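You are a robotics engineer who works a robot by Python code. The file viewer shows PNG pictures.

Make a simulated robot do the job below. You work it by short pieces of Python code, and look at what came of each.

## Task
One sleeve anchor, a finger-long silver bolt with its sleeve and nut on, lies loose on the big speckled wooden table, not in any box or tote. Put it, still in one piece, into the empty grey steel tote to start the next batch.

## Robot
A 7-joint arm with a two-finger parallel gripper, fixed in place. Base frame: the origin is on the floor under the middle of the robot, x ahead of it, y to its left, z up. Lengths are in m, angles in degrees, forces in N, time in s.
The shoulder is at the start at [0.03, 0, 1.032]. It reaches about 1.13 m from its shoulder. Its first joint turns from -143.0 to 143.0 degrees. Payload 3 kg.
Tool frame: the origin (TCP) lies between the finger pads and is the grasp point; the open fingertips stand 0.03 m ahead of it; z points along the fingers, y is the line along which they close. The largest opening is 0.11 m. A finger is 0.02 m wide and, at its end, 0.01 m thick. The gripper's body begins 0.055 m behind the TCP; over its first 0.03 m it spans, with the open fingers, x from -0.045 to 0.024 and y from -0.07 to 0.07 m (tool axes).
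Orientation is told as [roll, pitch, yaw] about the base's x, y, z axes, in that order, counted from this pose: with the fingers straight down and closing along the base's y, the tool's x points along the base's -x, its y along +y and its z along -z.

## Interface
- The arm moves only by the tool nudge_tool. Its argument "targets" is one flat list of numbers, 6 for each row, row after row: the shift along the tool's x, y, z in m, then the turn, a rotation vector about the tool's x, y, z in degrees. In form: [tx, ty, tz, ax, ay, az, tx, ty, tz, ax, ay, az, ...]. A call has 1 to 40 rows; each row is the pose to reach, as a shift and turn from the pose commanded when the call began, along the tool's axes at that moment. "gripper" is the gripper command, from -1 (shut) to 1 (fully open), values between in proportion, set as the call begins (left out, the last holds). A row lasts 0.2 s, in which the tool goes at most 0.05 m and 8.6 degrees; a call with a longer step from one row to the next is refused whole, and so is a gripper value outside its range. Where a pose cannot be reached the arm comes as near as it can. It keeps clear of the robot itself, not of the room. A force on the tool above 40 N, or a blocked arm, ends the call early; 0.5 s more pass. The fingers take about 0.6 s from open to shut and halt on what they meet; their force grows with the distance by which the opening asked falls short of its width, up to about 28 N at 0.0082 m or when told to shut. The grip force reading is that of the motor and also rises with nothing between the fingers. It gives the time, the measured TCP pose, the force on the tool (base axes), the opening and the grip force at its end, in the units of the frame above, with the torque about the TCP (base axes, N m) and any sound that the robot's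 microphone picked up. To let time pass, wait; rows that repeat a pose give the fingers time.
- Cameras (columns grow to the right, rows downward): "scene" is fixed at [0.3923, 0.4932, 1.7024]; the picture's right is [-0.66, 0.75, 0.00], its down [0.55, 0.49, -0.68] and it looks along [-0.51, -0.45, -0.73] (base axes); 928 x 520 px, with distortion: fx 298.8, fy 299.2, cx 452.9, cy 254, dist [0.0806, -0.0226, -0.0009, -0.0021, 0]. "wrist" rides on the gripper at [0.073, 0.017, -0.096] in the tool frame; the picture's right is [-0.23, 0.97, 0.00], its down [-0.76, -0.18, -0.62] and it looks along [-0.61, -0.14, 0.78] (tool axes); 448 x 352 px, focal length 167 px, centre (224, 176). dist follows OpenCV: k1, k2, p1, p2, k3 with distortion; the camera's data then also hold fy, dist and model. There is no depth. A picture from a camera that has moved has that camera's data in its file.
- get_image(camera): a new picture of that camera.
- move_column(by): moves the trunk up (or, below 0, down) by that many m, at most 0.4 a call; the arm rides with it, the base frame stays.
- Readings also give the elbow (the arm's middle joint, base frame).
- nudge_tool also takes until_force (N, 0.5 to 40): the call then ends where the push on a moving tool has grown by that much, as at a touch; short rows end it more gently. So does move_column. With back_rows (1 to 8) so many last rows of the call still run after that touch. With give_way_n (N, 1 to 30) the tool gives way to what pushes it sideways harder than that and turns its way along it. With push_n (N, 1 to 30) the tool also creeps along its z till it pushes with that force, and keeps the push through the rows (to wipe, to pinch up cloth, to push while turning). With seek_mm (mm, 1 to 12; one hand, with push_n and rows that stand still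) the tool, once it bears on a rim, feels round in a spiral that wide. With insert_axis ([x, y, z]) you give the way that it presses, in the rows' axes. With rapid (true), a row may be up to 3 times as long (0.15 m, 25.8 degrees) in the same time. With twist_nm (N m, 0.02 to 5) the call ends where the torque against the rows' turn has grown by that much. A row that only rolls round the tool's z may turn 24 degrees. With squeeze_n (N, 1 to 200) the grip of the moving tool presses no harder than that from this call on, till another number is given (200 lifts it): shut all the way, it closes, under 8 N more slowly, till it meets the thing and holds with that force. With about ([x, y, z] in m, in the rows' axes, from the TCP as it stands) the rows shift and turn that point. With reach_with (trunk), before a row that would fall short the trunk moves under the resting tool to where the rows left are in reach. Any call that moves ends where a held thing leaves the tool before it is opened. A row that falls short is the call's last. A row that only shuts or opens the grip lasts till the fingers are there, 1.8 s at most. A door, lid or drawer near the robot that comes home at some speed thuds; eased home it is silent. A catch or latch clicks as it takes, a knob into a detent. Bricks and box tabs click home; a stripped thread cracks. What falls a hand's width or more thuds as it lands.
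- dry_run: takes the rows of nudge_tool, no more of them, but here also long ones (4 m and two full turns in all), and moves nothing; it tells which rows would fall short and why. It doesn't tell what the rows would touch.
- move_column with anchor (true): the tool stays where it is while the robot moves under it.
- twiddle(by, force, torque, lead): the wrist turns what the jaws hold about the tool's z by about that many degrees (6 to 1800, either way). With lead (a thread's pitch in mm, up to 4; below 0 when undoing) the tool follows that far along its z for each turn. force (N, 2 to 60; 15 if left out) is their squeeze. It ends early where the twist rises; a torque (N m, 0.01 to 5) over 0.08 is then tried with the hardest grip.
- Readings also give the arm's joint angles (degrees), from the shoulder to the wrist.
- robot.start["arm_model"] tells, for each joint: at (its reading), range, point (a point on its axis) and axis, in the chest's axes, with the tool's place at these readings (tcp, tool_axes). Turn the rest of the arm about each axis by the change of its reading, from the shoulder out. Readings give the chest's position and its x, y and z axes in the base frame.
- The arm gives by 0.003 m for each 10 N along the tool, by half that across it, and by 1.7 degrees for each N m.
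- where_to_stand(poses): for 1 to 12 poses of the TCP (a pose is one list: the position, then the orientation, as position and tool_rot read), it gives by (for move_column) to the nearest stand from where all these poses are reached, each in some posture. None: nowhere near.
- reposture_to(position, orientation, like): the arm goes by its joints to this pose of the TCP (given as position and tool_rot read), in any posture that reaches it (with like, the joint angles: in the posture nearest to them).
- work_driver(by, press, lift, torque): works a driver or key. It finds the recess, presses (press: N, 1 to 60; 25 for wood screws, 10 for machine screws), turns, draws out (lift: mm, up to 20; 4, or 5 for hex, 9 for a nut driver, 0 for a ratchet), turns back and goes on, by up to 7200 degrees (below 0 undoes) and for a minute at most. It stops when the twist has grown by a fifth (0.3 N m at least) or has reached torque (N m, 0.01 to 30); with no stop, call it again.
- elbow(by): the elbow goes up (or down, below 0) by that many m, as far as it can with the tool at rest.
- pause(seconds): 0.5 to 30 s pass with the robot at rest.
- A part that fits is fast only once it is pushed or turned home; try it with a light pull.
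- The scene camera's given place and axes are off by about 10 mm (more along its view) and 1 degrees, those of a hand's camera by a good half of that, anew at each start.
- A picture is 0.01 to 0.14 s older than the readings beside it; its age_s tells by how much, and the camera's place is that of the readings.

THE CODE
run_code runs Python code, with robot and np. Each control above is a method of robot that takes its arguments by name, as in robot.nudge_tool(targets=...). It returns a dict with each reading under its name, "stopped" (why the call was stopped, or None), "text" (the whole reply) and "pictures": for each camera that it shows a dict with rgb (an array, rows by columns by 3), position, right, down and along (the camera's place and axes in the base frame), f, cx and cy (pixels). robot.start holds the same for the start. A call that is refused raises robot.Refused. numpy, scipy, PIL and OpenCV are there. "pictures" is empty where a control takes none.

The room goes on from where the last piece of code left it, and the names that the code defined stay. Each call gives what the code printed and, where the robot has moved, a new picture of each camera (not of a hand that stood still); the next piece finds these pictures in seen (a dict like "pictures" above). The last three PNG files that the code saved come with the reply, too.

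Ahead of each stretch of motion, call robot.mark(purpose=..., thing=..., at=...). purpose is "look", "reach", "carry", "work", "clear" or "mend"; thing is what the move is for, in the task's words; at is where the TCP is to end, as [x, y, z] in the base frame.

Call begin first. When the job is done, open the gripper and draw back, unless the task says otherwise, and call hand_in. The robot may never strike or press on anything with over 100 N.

Request:
begin()

```text
The code runs in /workdir/runs/start0.
time_s: 0.0
position: [0.3834, -0.3685, 1.3289]
tool_rot: [0.0, 0.0, 0.1]
wrist_force: [-1.1, -0.2, -0.5]
ft_torque: [0.02, -0.04, -0.01]
opening: 0.11
finger_force: 0.1
joint angles: [40.3, 7.2, 3.6, 14.5, -6.8, 33.4, -44.2]
elbow: [0.2146, -0.1997, 1.5896]
trunk travel left (down, up): [-0.411, 0.079]
chest position: [0.0005, -0.0007, 1.1162]
chest axes: [[1.0, 0.0004, -0.0004], [-0.0004, 1.0, 0.0001], [0.0004, -0.0001, 1.0]]
at 0 s; pictures: scene, wrist
```

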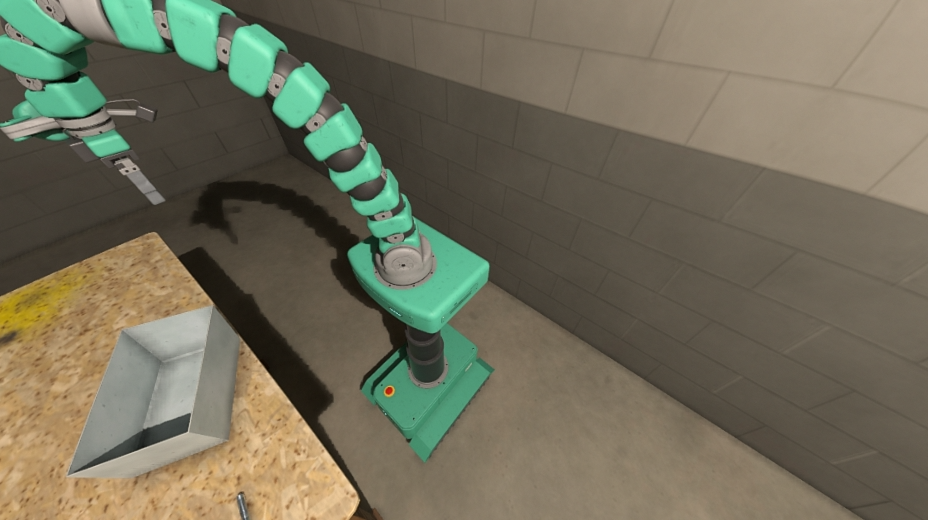

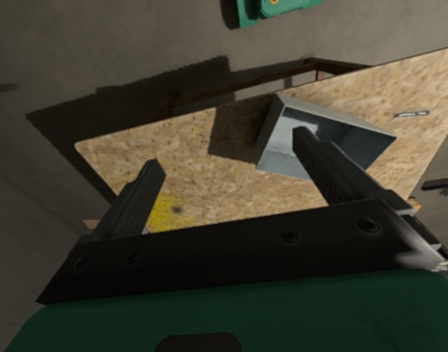

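```python
from PIL import Image
import cv2
print(robot.start.keys())
for k,v in robot.start.items():
    if k not in('pictures',): print(k, v)
P=robot.start['pictures']
for c,p in P.items():
    print(c,{k:v for k,v in p.items() if k!='rgb'})
def crop(p,x0,y0,x1,y1,s,name):
    im=Image.fromarray(p['rgb']).crop((x0,y0,x1,y1)); im=im.resize((im.width*s,im.height*s),Image.BICUBIC); im.save(name)
crop(P['scene'],200,470,300,520,10,'a.png')
crop(P['scene'],0,220,400,520,3,'b.png')
crop(P['wrist'],224,40,448,240,5,'c.png')
```

```text
dict_keys(['stopped', 'text', 'time_s', 'position', 'tool_rot', 'wrist_force', 'ft_torque', 'opening', 'finger_force', 'joint angles', 'elbow', 'trunk travel left (down, up)', 'chest position', 'chest axes', 'pictures', 'arm_model'])
stopped None
text time_s: 0.0
position: [0.3834, -0.3685, 1.3289]
tool_rot: [0.0, 0.0, 0.1]
wrist_force: [-1.1, -0.2, -0.5]
ft_torque: [0.02, -0.04, -0.01]
opening: 0.11
finger_force: 0.1
joint angles: [40.3, 7.2, 3.6, 14.5, -6.8, 33.4, -44.2]
elbow: [0.2146, -0.1997, 1.5896]
trunk travel left (down, up): [-0.411, 0.079]
chest position: [0.0005, -0.0007, 1.1162]
chest axes: [[1.0, 0.0004, -0.0004], [-0.0004, 1.0, 0.0001], [0.0004, -0.0001, 1.0]]
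time_s 0.0
position [0.3834, -0.3685, 1.3289]
tool_rot [0.0, 0.0, 0.1]
wrist_force [-1.1, -0.2, -0.5]
ft_torque [0.02, -0.04, -0.01]
opening 0.11
finger_force 0.1
joint angles [40.3, 7.2, 3.6, 14.5, -6.8, 33.4, -44.2]
elbow [0.2146, -0.1997, 1.5896]
trunk travel left (down, up) [-0.411, 0.079]
chest position [0.0005, -0.0007, 1.1162]
chest axes [[1.0, 0.0004, -0.0004], [-0.0004, 1.0, 0.0001], [0.0004, -0.0001, 1.0]]
arm_model {'at': [40.26, 7.22, 3.6, 14.46, -6.8, 33.42, -44.18], 'range': [[-141.0, 141.0], [-24.0, 37.0], [-36.0, 36.0], [-17.0, 37.0], [-164.0, 164.0], [-39.0, 39.0], [-172.0, 172.0]], 'point': [[0.0296, 0.0001, -0.0835], [0.0501, -0.0174, 0.1426], [0.0877, -0.0551, 0.2763], [0.2111, -0.2019, 0.4755], [0.2619, -0.2512, 0.4884], [0.3825, -0.3682, 0.4113], [0.3825, -0.3682, 0.3513]], 'axis': [[0.0004, -0.0001, -1.0], [1.9386, 2.2895, 0.0006], [1.4189, -1.2012, -0.7375], [2.7054, 2.9091, 0.4667], [0.7061, -0.6853, 0.1785], [2.0893, 2.1529, 0.0007], [0.0004, 0.0, -1.0]], 'slides': [False, False, False, False, False, False, False], 'tcp': [0.3826, -0.3682, 0.2163], 'tool_axes': [[-1.0, -0.0006, -0.0004], [-0.0006, 1.0, 0.0], [0.0004, 0.0, -1.0]]}
scene {'position': array([0.3923, 0.4932, 1.7024]), 'right': array([-0.6614,  0.7501,  0.    ]), 'down': array([ 0.5502,  0.4852, -0.6796]), 'along': array([-0.5098, -0.4495, -0.7336]), 'f': 298.8, 'cx': 452.9, 'cy': 254.0, 'fy': 299.2, 'dist': array([ 0.0806, -0.0226, -0.0009, -0.0021,  0.    ]), 'model': 'radial', 'age_s': 0.038}
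wrist {'position': array([ 0.3113, -0.3508,  1.4257]), 'right': array([2.254e-01, 9.743e-01, 8.000e-04]), 'down': array([ 0.7609, -0.1766,  0.6243]), 'along': array([ 0.6084, -0.1401, -0.7812]), 'f': 167.3, 'cx': 224.0, 'cy': 176.0, 'age_s': 0.022}
at 0 s; pictures: a.png, b.png, c.png
```

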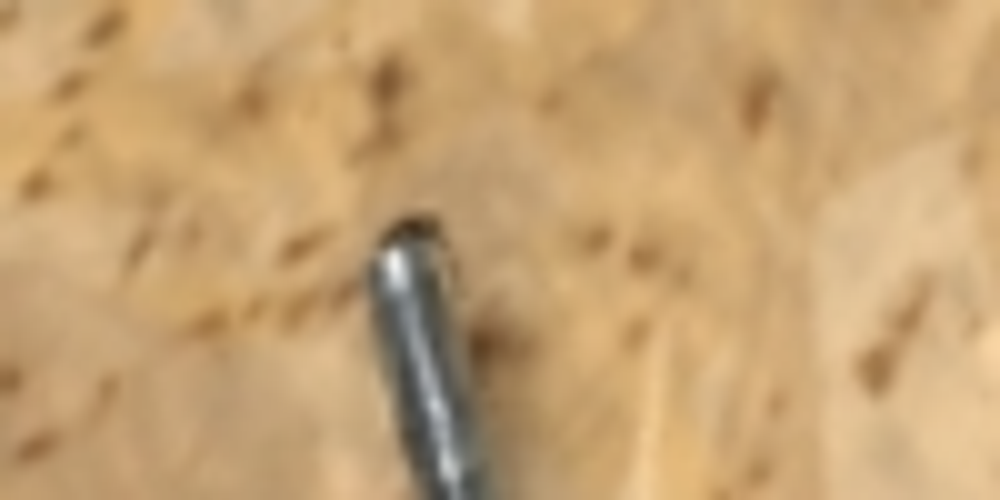

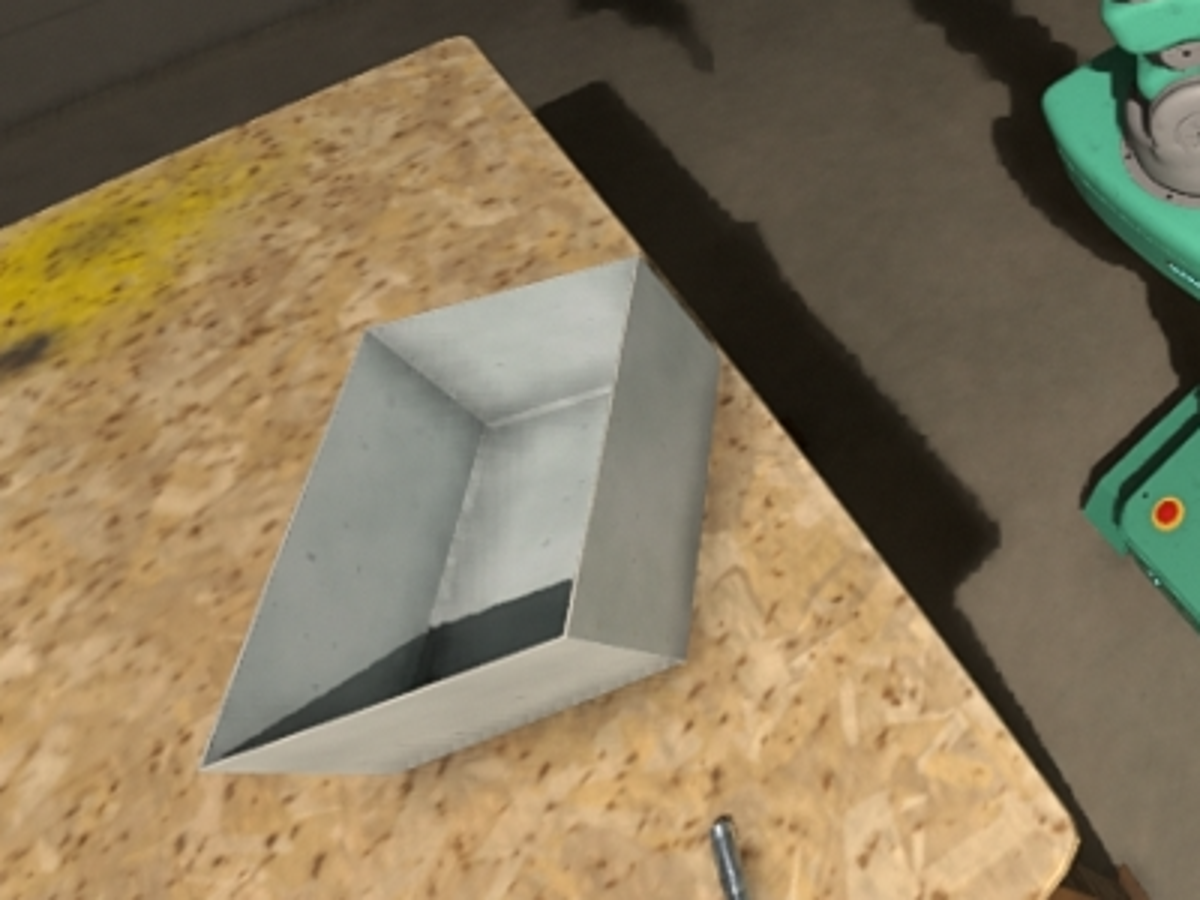

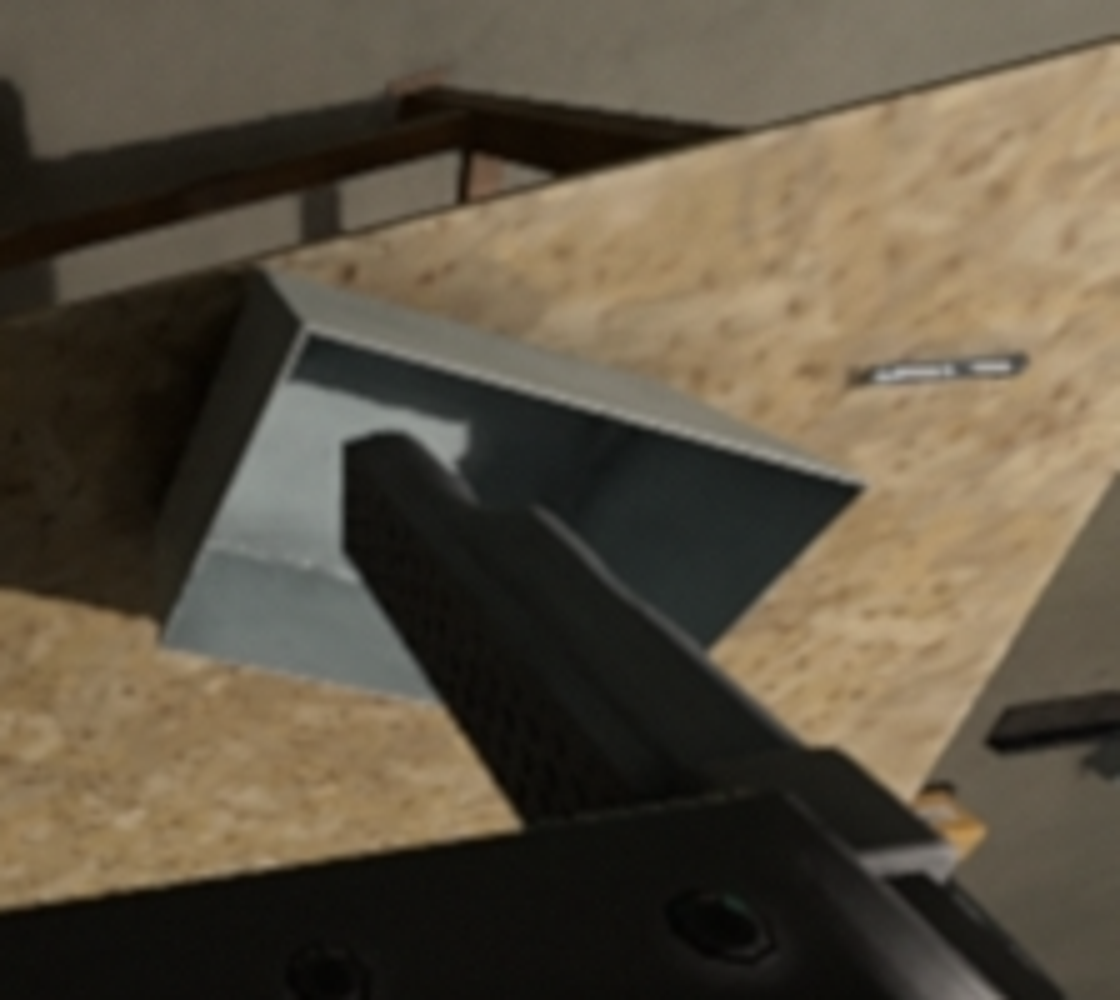

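```python
def ray(p,u,v):
    if 'dist' in p and p.get('dist') is not None:
        K=np.array([[p['f'],0,p['cx']],[0,p['fy'],p['cy']],[0,0,1]])
        x,y=cv2.undistortPoints(np.array([[[u,v]]],float),K,np.array(p['dist']))[0,0]
    else:
        x=(u-p['cx'])/p['f']; y=(v-p['cy'])/p['f']
    d=np.array(p['along'])+x*np.array(p['right'])+y*np.array(p['down'])
    return np.array(p['position']),d/np.linalg.norm(d)
def tri(*rs):
    A=np.zeros((3,3));b=np.zeros(3)
    for o,d in rs:
        M=np.eye(3)-np.outer(d,d);A+=M;b+=M@o
    X=np.linalg.solve(A,b)
    return X,[float(np.linalg.norm(np.cross(X-o,d))) for o,d in rs]
def onz(p,u,v,z):
    o,d=ray(p,u,v);return o+d*(z-o[2])/d[2]
def proj(p,X):
    q=np.array(X)-p['position']; c=np.array([q@p['right'],q@p['down'],q@p['along']])
    if p.get('dist') is not None:
        K=np.array([[p['f'],0,p['cx']],[0,p['fy'],p['cy']],[0,0,1]])
        return cv2.projectPoints(c[None],np.zeros(3),np.zeros(3),K,np.array(p['dist']))[0].ravel()
    return np.array([p['cx']+p['f']*c[0]/c[2],p['cy']+p['f']*c[1]/c[2]])
np.set_printoptions(precision=4,suppress=True)
S,W=P['scene'],P['wrist']
for n,s,w in [('tablecorner',(155.5,232),(74.5,143.5)),('rimB',(213,306),(285,105.6)),('rimA',(122.5,330),(256.5,168.5)),('rimC',(189,432),(397,137)),('baseB',(240,337),(275,93)),('bolt',(240.5,492),(394,116))]:
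    print(n,tri(ray(S,*s),ray(W,*w)))
```

```text
tablecorner (array([ 0.4802, -0.9759,  0.8501]), [0.0037966880083770836, 0.003796688008377064])
rimB (array([ 0.4561, -0.2439,  1.0382]), [0.006901487741405146, 0.0069014877414053455])
rimA (array([ 0.6142, -0.3246,  1.0378]), [0.0054074532422205045, 0.00540745324222042])
rimC (array([0.5918, 0.0245, 1.0446]), [0.006042257339345121, 0.006042257339345098])
baseB (array([ 0.4635, -0.2338,  0.9006]), [0.0077696565766406074, 0.007769656576640575])
bolt (array([0.6079, 0.1206, 0.9081]), [0.005086934890953991, 0.005086934890953845])
at 0 s; pictures: none, as the robot has not moved
```

```python
for z in (0.88,0.90):
    print('z',z)
    print('bolt W',onz(W,394,116,z+.006),onz(W,429.5,112.5,z+.006))
    print('bolt S',onz(S,240.5,492,z+.006),onz(S,245.8,519,z+.006))
    print('table S',onz(S,155.5,232,z),onz(S,360,500,z),onz(S,350,519,z),onz(S,0,296,z))
    print('table W',onz(W,74.5,143.5,z),onz(W,447,48,z),onz(W,447,135,z),onz(W,408,198,z),onz(W,118,196,z))
    print('tote base',onz(S,240,337,z),onz(S,228,440,z),onz(S,134,477,z),onz(S,162,362,z))
print('rim',[onz(S,*q,1.04) for q in [(122.5,330),(213,306),(189,432),(67,476)]])
crop(W,0,0,448,352,3,'a.png')
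crop(W,380,95,448,135,16,'b.png')
```

```text
z 0.88
bolt W [0.6147 0.14   0.886 ] [0.6278 0.2454 0.886 ]
bolt S [0.6192 0.1084 0.886 ] [0.6301 0.1591 0.886 ]
table S [ 0.4804 -0.9284  0.88  ] [0.4694 0.3054 0.88  ] [0.4993 0.314  0.88  ] [ 0.8832 -0.9438  0.88  ]
table W [ 0.4679 -0.9408  0.88  ] [0.453  0.2105 0.88  ] [0.7337 0.3521 0.88  ] [1.0587 0.359  0.88  ] [ 0.7408 -0.9516  0.88  ]
tote base [ 0.4732 -0.2554  0.88  ] [ 0.5996 -0.0121  0.88  ] [ 0.7531 -0.0902  0.88  ] [ 0.6346 -0.3342  0.88  ]
z 0.9
bolt W [0.6034 0.1218 0.906 ] [0.616  0.2233 0.906 ]
bolt S [0.6137 0.1178 0.906 ] [0.6243 0.1673 0.906 ]
table S [ 0.4782 -0.8939  0.9   ] [0.4676 0.31   0.9   ] [0.4967 0.3184 0.9   ] [ 0.8713 -0.9088  0.9   ]
table W [ 0.4621 -0.9191  0.9   ] [0.4478 0.1899 0.9   ] [0.7183 0.3263 0.9   ] [1.0314 0.333  0.9   ] [ 0.7251 -0.9296  0.9   ]
tote base [ 0.4712 -0.2372  0.9   ] [0.5946 0.0002 0.9   ] [ 0.7444 -0.076   0.9   ] [ 0.6287 -0.3141  0.9   ]
rim [array([ 0.6187, -0.3271,  1.04  ]), array([ 0.4626, -0.2453,  1.04  ]), array([0.5994, 0.0181, 1.04  ]), array([ 0.757 , -0.0638,  1.04  ])]
at 0 s; pictures: a.png, b.png
```

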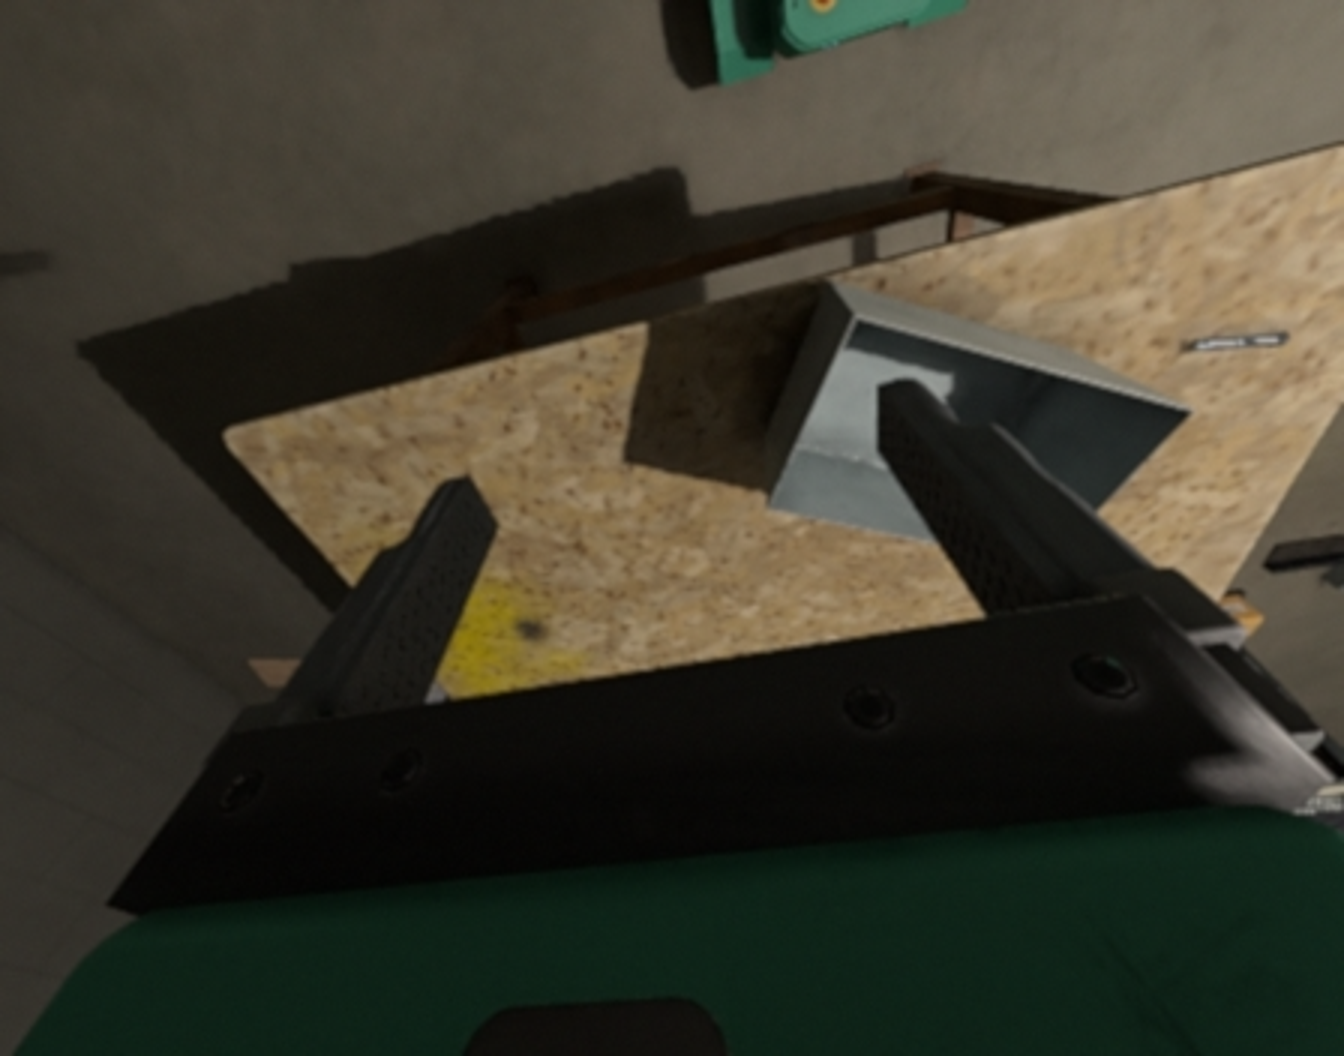

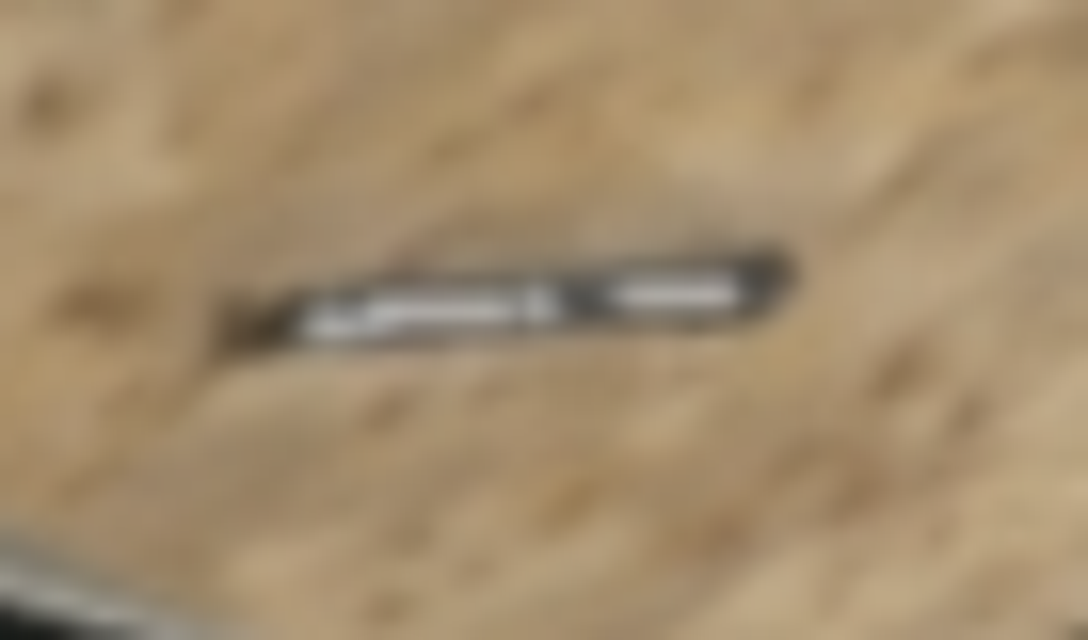

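```python
from scipy.spatial.transform import Rotation as Rot, Slerp
from PIL import ImageDraw
R0=np.diag([-1.,1,-1])
def Rm(rpy): return Rot.from_euler('xyz',rpy,degrees=True).as_matrix()@R0
cur_p=np.array(robot.start['position']); cur_R=Rm(robot.start['tool_rot'])
def rows(poses,p0,Rr):
    out=[]
    for p,R in poses:
        out+=list(Rr.T@(np.array(p)-p0))+list(Rot.from_matrix(Rr.T@R).as_rotvec(degrees=True))
    return [float(x) for x in out]
s=6
im=Image.fromarray(S['rgb']).crop((0,40,200,220)).resize((200*s,180*s),Image.BICUBIC)
d=ImageDraw.Draw(im)
for zt in (0.03,0,-0.055,-0.085,-0.11,-0.15,-0.2):
    for xt in (-0.15,-0.1,-0.05,0,0.05,0.1):
        u,v=proj(S,cur_p+cur_R@np.array([xt,0,zt])); u=(u+.5)*s; v=(v+.5-40)*s
        d.ellipse((u-3,v-3,u+3,v+3),fill='red'); d.text((u+4,v),f'{xt},{zt}',fill='yellow')
im.save('a.png')
for yaw in (80,-100):
    r=robot.dry_run(targets=rows([([0.52,-0.1,1.25],Rm([0,0,yaw/2])),([0.618,0.175,1.12],Rm([0,0,yaw])),([0.618,0.175,0.93],Rm([0,0,yaw])),([0.618,0.175,1.12],Rm([0,0,yaw])),([0.609,-0.154,1.12],Rm([0,0,yaw-18])),([0.609,-0.154,0.93],Rm([0,0,yaw-18]))],cur_p,cur_R))
    print(r['text'])
print(robot.where_to_stand(poses=[[0.618,0.175,1.12,0,0,80],[0.618,0.175,0.92,0,0,80],[0.609,-0.154,1.12,0,0,62],[0.609,-0.154,0.92,0,0,62]])['text'])
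```

```text
every row is in reach
every row is in reach
by: 0.0
at 0 s; pictures: scene, wrist, a.png
```

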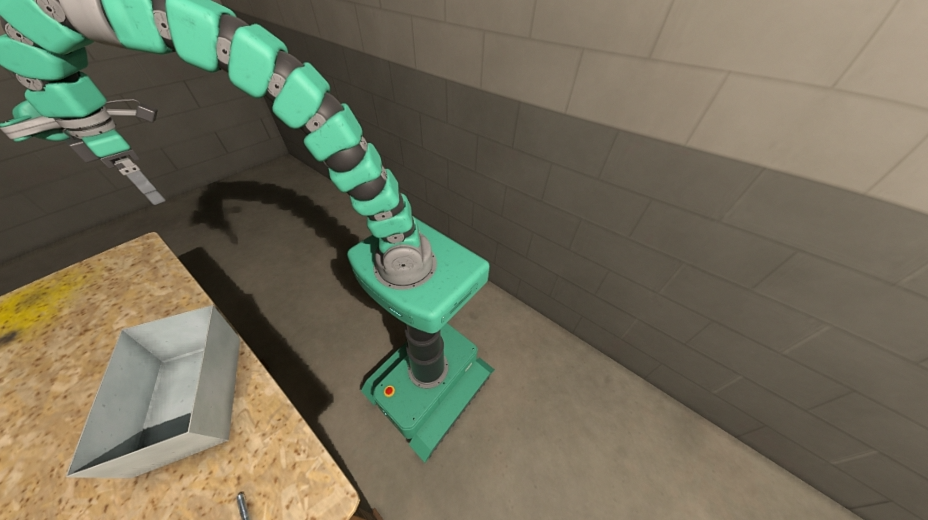

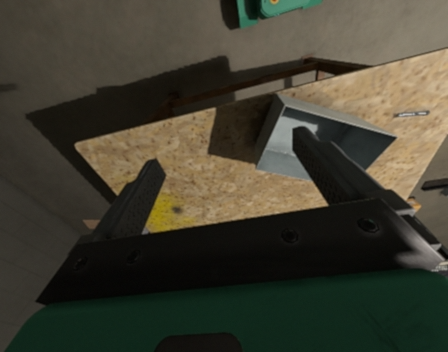

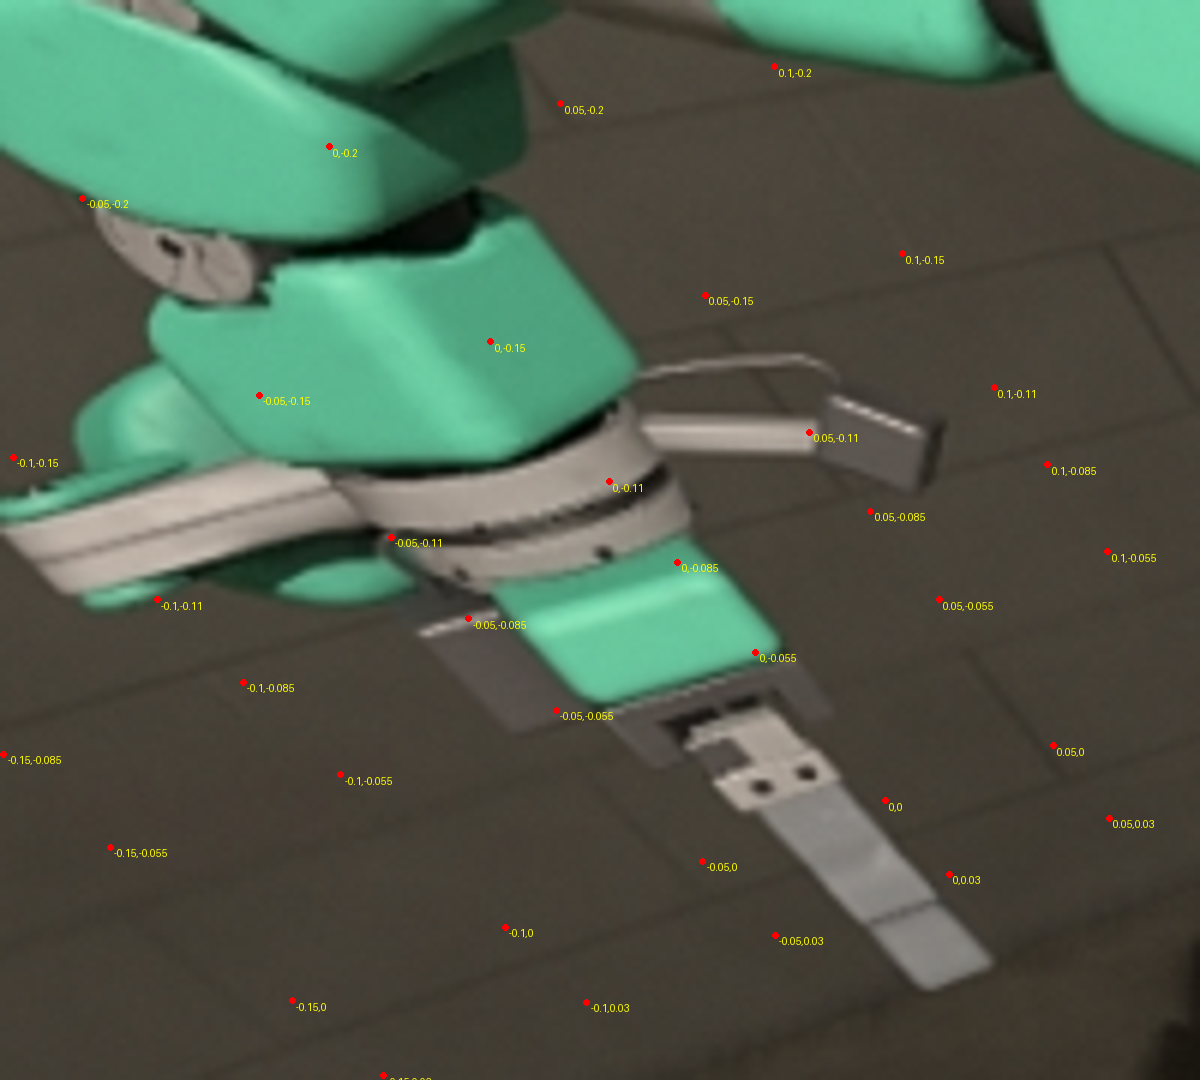

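```python
def path(pts,Rs,vmax=0.044,amax=7.5,ramp=2.5):
    # pts: dense polyline, Rs: matching rotations; trapezoid timing
    pts=np.array(pts); rr=Rot.from_matrix(np.array(Rs))
    ds=np.maximum(np.linalg.norm(np.diff(pts,axis=0),axis=1)/vmax,np.degrees((rr[:-1].inv()*rr[1:]).magnitude())/amax)+1e-9
    s=np.r_[0,np.cumsum(ds)]; n=int(np.ceil(s[-1]+ramp))
    t=np.linspace(0,n,n*50+1); v=np.minimum(1,np.minimum(t,n-t)/ramp); c=np.r_[0,np.cumsum((v[1:]+v[:-1])/2)]; c=c/c[-1]*s[-1]
    q=np.clip(c[50::50],0,s[-1]); sl=Slerp(s,rr)
    return [(np.array([np.interp(x,s,pts[:,i]) for i in range(3)]),sl(x).as_matrix()) for x in q]
def go(poses,**kw):
    global cur_p,cur_R
    r=robot.nudge_tool(targets=rows(poses,cur_p,cur_R),**kw)
    if r['stopped'] is None: cur_p,cur_R=np.array(poses[-1][0]),poses[-1][1]
    else: cur_p,cur_R=np.array(r['position']),Rm(r['tool_rot'])
    print(r['text']); return r
T=[0.617,0.172,1.07]
ps=path([cur_p,T],[cur_R,Rm([0,0,80])])
print(len(ps),robot.dry_run(targets=rows(ps,cur_p,cur_R))['text'])
robot.mark(purpose='reach',thing='sleeve anchor',at=T)
r1=go(ps,gripper=-0.1)
```

```text
18 every row is in reach
time_s: 4.8
position: [0.6173, 0.1703, 1.0702]
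tool_rot: [0.1, -0.2, 79.9]
wrist_force: [-0.4, -0.8, 0.6]
ft_torque: [-0.01, 0.0, 0.02]
opening: 0.0493
finger_force: 0.0
joint angles: [-12.1, 14.8, -3.5, 17.4, 5.6, 21.9, -65.1]
elbow: [0.4234, 0.1196, 1.4408]
joints allow a turn about the tool's z of: [240.0, -110.0]
trunk travel left (down, up): [-0.411, 0.079]
chest position: [0.0007, -0.0006, 1.1162]
chest axes: [[1.0, 0.0002, -0.0005], [-0.0002, 1.0, 0.0], [0.0005, 0.0, 1.0]]
at 5 s; pictures: scene, wrist
```

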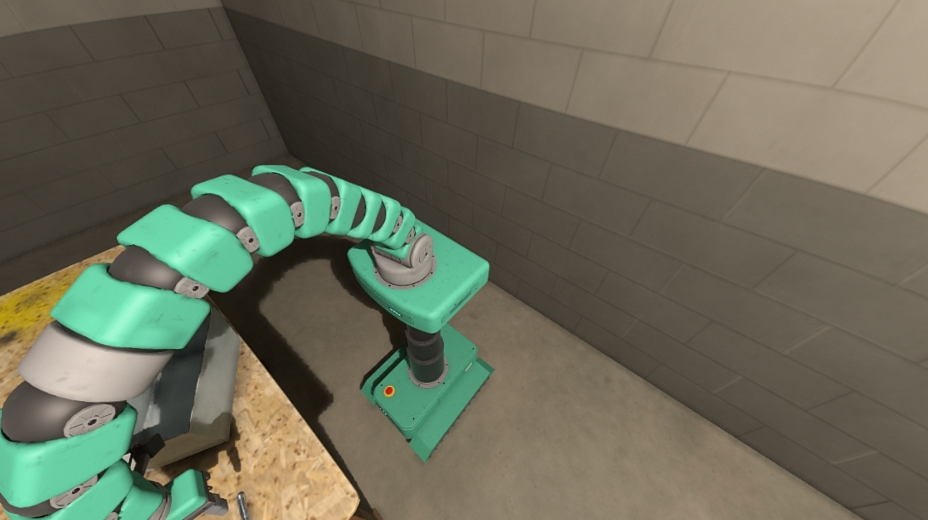

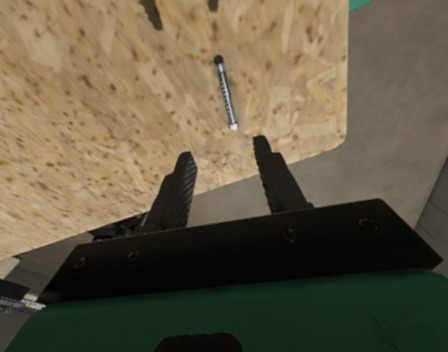

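```python
W1=seen['wrist'];S1=seen['scene']
print({k:v for k,v in W1.items() if k!='rgb'})
crop(W1,180,45,280,145,10,'a.png')
crop(S1,80,400,280,520,6,'b.png')
crop(W1,0,0,448,352,3,'c.png')
```

```text
{'position': array([0.5873, 0.1022, 1.1657]), 'right': array([-0.919 ,  0.3942, -0.0007]), 'down': array([0.3077, 0.7183, 0.624 ]), 'along': array([ 0.2466,  0.5732, -0.7814]), 'f': 167.3, 'cx': 224.0, 'cy': 176.0, 'age_s': 0.02}
at 5 s; pictures: a.png, b.png, c.png
```

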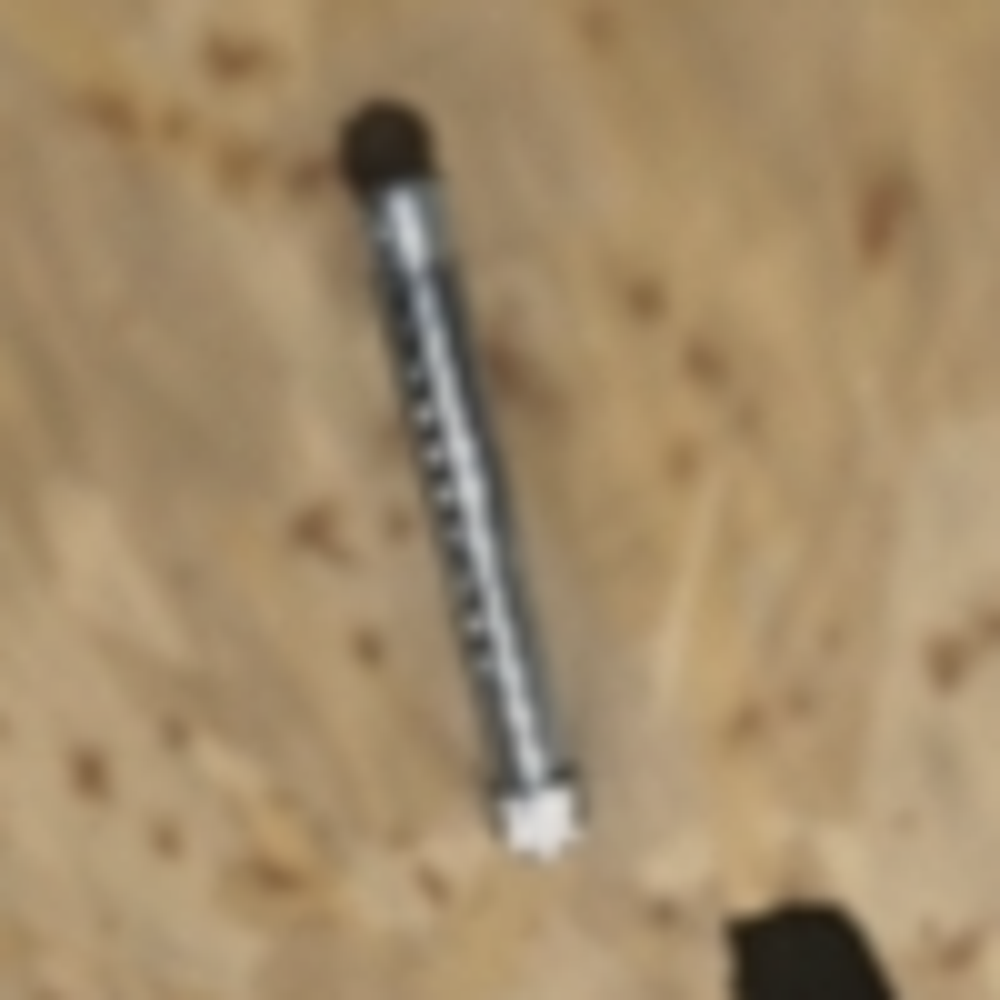

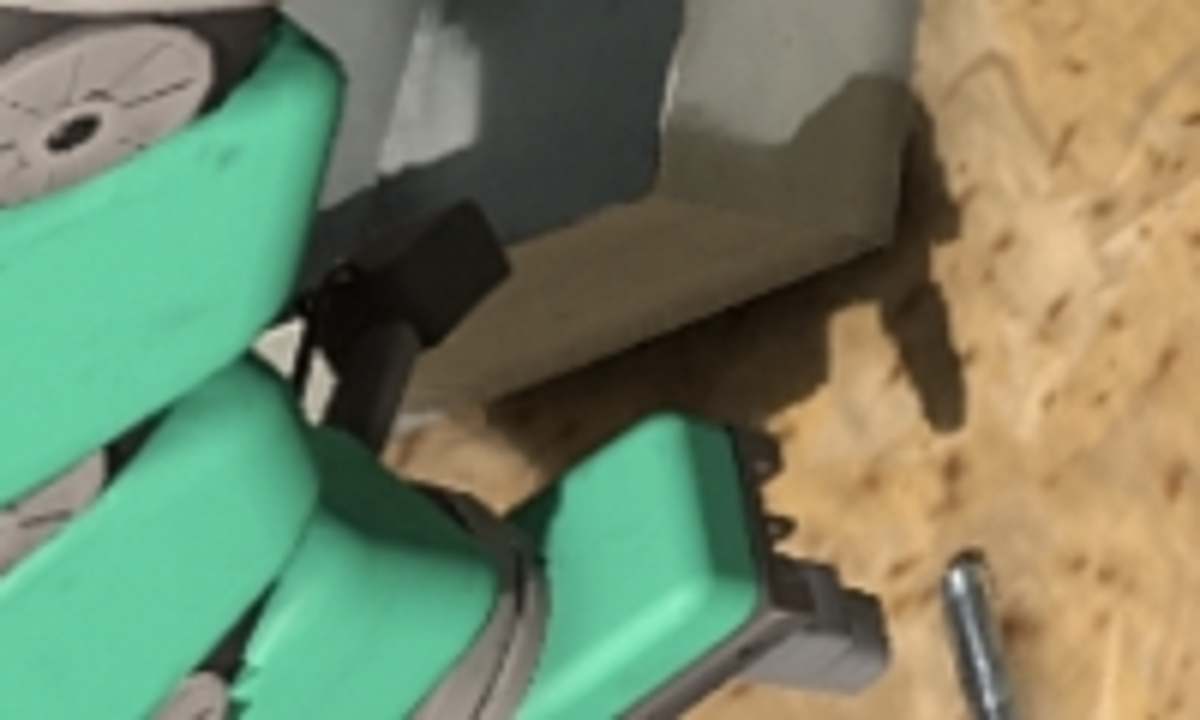

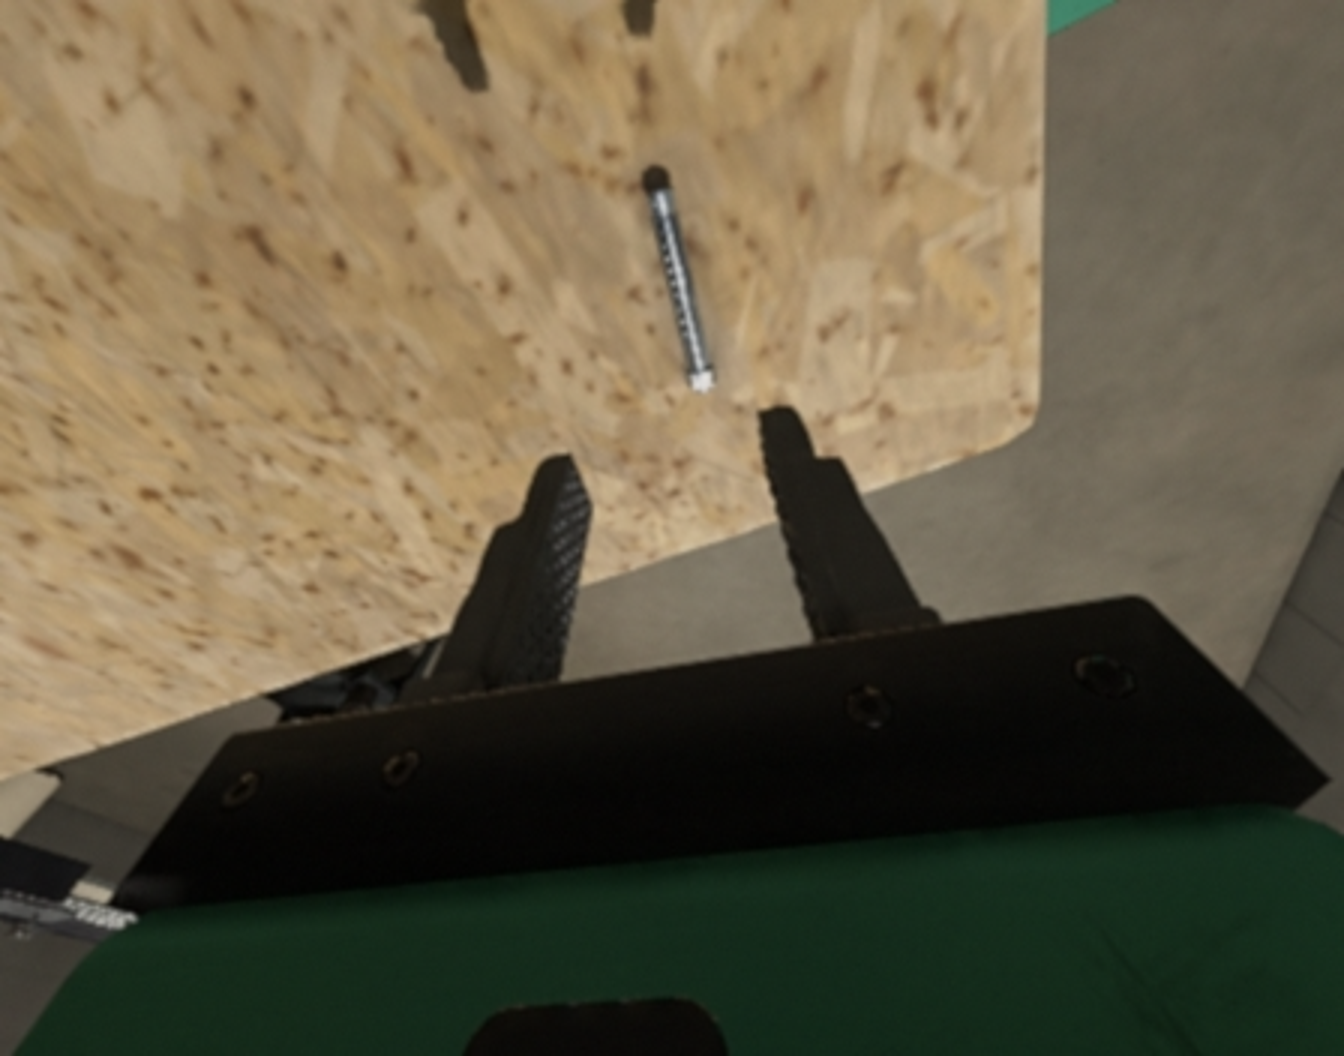

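```python
print(tri(ray(W1,219.5,62.5),ray(S,240.3,493.8),ray(W,397.3,115.2)))
print(tri(ray(W1,234,130),ray(W,429.3,112)))
for z in (0.89,0.90,0.91):
    a,b=onz(W1,219.8,63.5,z),onz(W1,234.3,130.5,z); print(z,a,b,(a+b)/2,np.linalg.norm(b-a),np.degrees(np.arctan2(*(b-a)[1::-1])))
p1=np.array(r1['position']);R1=Rm(r1['tool_rot'])
for sy in(-1,1):
    for xt in (0.01,-0.01):
        print(sy,xt,proj(W1,p1+R1@np.array([xt,sy*0.0493/2,0.03])), proj(W,np.array(robot.start['position'])+Rm(robot.start['tool_rot'])@np.array([xt,sy*0.055,0.03])))
def ortho(p,z,x0,x1,y0,y1,res=0.001):
    xs=np.arange(x0,x1,res);ys=np.arange(y0,y1,res);X,Y=np.meshgrid(xs,ys)
    q=np.stack([X,Y,np.full_like(X,z)],-1)-p['position']
    c=np.stack([q@p['right'],q@p['down'],q@p['along']],-1)
    K=np.array([[p['f'],0,p['cx']],[0,p.get('fy',p['f']),p['cy']],[0,0,1]])
    uv=cv2.projectPoints(c.reshape(-1,3),np.zeros(3),np.zeros(3),K,np.array(p.get('dist',np.zeros(5))))[0].reshape(*X.shape,2).astype(np.float32)
    return cv2.remap(p['rgb'],uv[...,0],uv[...,1],cv2.INTER_CUBIC)
Image.fromarray(np.hstack([ortho(p,0.895,0.44,0.8,0.03,0.36,0.0008) for p in (S,W,W1)])).save('a.png')
crop(W1,160,120,300,220,8,'b.png')
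```

```text
(array([0.6041, 0.1223, 0.9137]), [0.0056946263062884975, 0.008949669201117715, 0.005388352014159783])
(array([0.6124, 0.2101, 0.9142]), [0.004003159762152161, 0.004003159762152143])
0.89 [0.6017 0.1206 0.89  ] [0.6181 0.2188 0.89  ] [0.6099 0.1697 0.89  ] 0.0994900005248315 80.50297746916956
0.9 [0.6012 0.12   0.9   ] [0.617  0.2145 0.9   ] [0.6091 0.1672 0.9   ] 0.09588136793415933 80.50297746916956
0.91 [0.6007 0.1193 0.91  ] [0.6159 0.2103 0.91  ] [0.6083 0.1648 0.91  ] 0.09227273534348716 80.50297746916958
-1 0.01 [192.3908 148.4496] [159.2441 154.3949]
-1 -0.01 [199.7973 167.1807] [168.9617 172.0261]
1 0.01 [250.2475 136.256 ] [287.8375 126.955 ]
1 -0.01 [253.2515 156.892 ] [287.7221 148.8134]
at 5 s; pictures: a.png, b.png
```

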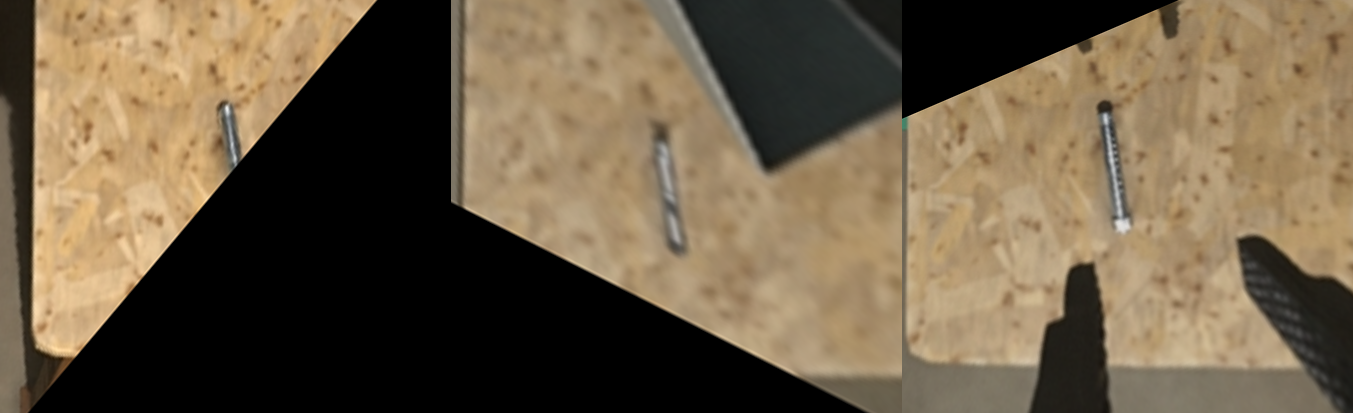

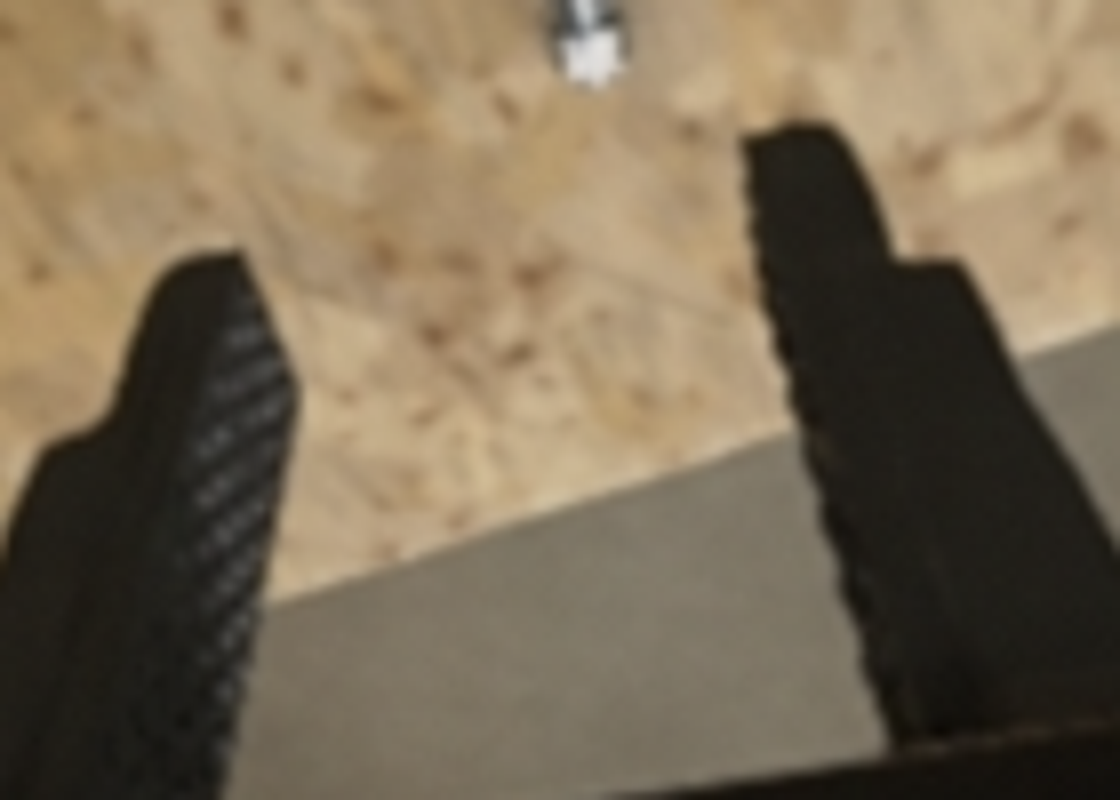

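```python
T=[0.609,0.168,0.975]
robot.mark(purpose='reach',thing='sleeve anchor',at=T)
r2=go(path([cur_p,T],[cur_R,Rm([0,0,80.5])],vmax=0.035,ramp=1.5))
```

```text
time_s: 6.1
position: [0.6079, 0.1675, 0.976]
tool_rot: [0.1, 0.1, 80.5]
wrist_force: [0.6, 0.7, 0.8]
ft_torque: [-0.02, -0.01, 0.01]
opening: 0.0493
finger_force: 0.0
joint angles: [-12.7, 16.8, -3.3, 19.5, 5.5, 17.2, -66.0]
elbow: [0.4453, 0.1231, 1.3841]
joints allow a turn about the tool's z of: [240.0, -110.0]
trunk travel left (down, up): [-0.411, 0.079]
chest position: [0.0008, -0.0005, 1.1162]
chest axes: [[1.0, 0.0002, -0.0006], [-0.0002, 1.0, -0.0001], [0.0006, 0.0001, 1.0]]
at 6 s; pictures: scene, wrist
```

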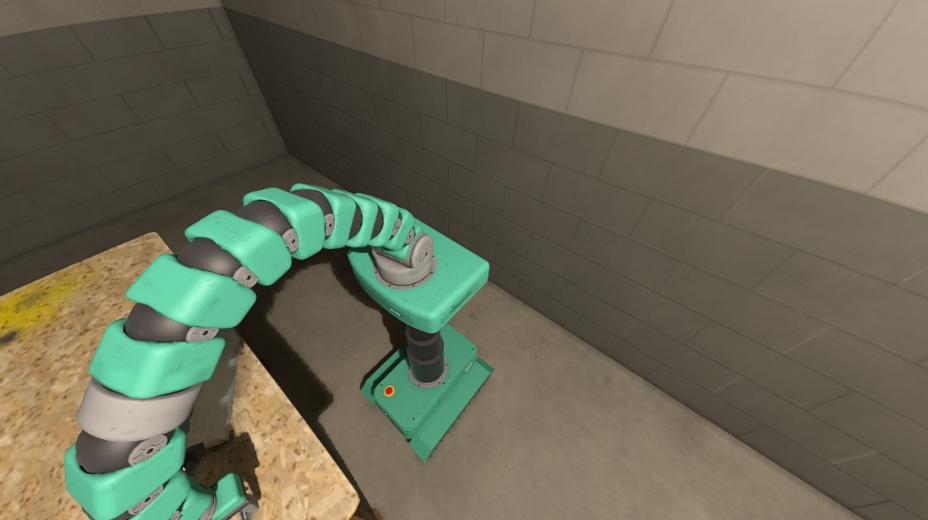

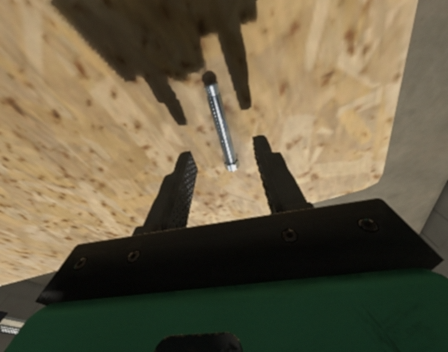

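```python
W2=seen['wrist'];S2=seen['scene']
def hp(a):
    g=cv2.cvtColor(a,cv2.COLOR_RGB2GRAY).astype(np.float32); return cv2.GaussianBlur(g,(0,0),1.2)-cv2.GaussianBlur(g,(0,0),8)
for reg in [(0.47,0.56,0.16,0.24),(0.67,0.78,0.11,0.19),(0.47,0.54,0.22,0.3),(0.75,0.9,0.08,0.2)]:
    best=[]
    for z in np.arange(0.87,0.925,0.001):
        a,b=hp(ortho(W1,z,*reg)),hp(ortho(W2,z,*reg)); best.append((np.corrcoef(a.ravel(),b.ravel())[0,1],z))
    c,z=max(best); a,b=hp(ortho(W1,z,*reg)),hp(ortho(W2,z,*reg))
    print(reg,c,z,cv2.phaseCorrelate(a,b))
crop(W2,170,60,280,185,8,'a.png')
Image.fromarray(np.hstack([ortho(p,0.905,0.55,0.68,0.09,0.24,0.0003) for p in (W1,W2)])).save('b.png')
```

```text
(0.47, 0.56, 0.16, 0.24) 0.46994778789392 0.917 ((-16.159068404951256, -3.075730289240745), 0.0134933536251386)
(0.67, 0.78, 0.11, 0.19) 0.6616666928578528 0.91 ((0.04002183520660907, 1.0293990024615098), 0.6168658848603567)
(0.47, 0.54, 0.22, 0.3) 0.9491983680876872 0.915 ((-0.6865430815048583, -0.22569024039685104), 0.9905806001689699)
(0.75, 0.9, 0.08, 0.2) 0.4227037448329334 0.911 ((0.20016913697122618, 0.867181869540083), 0.5687492897113164)
at 6 s; pictures: a.png, b.png
```

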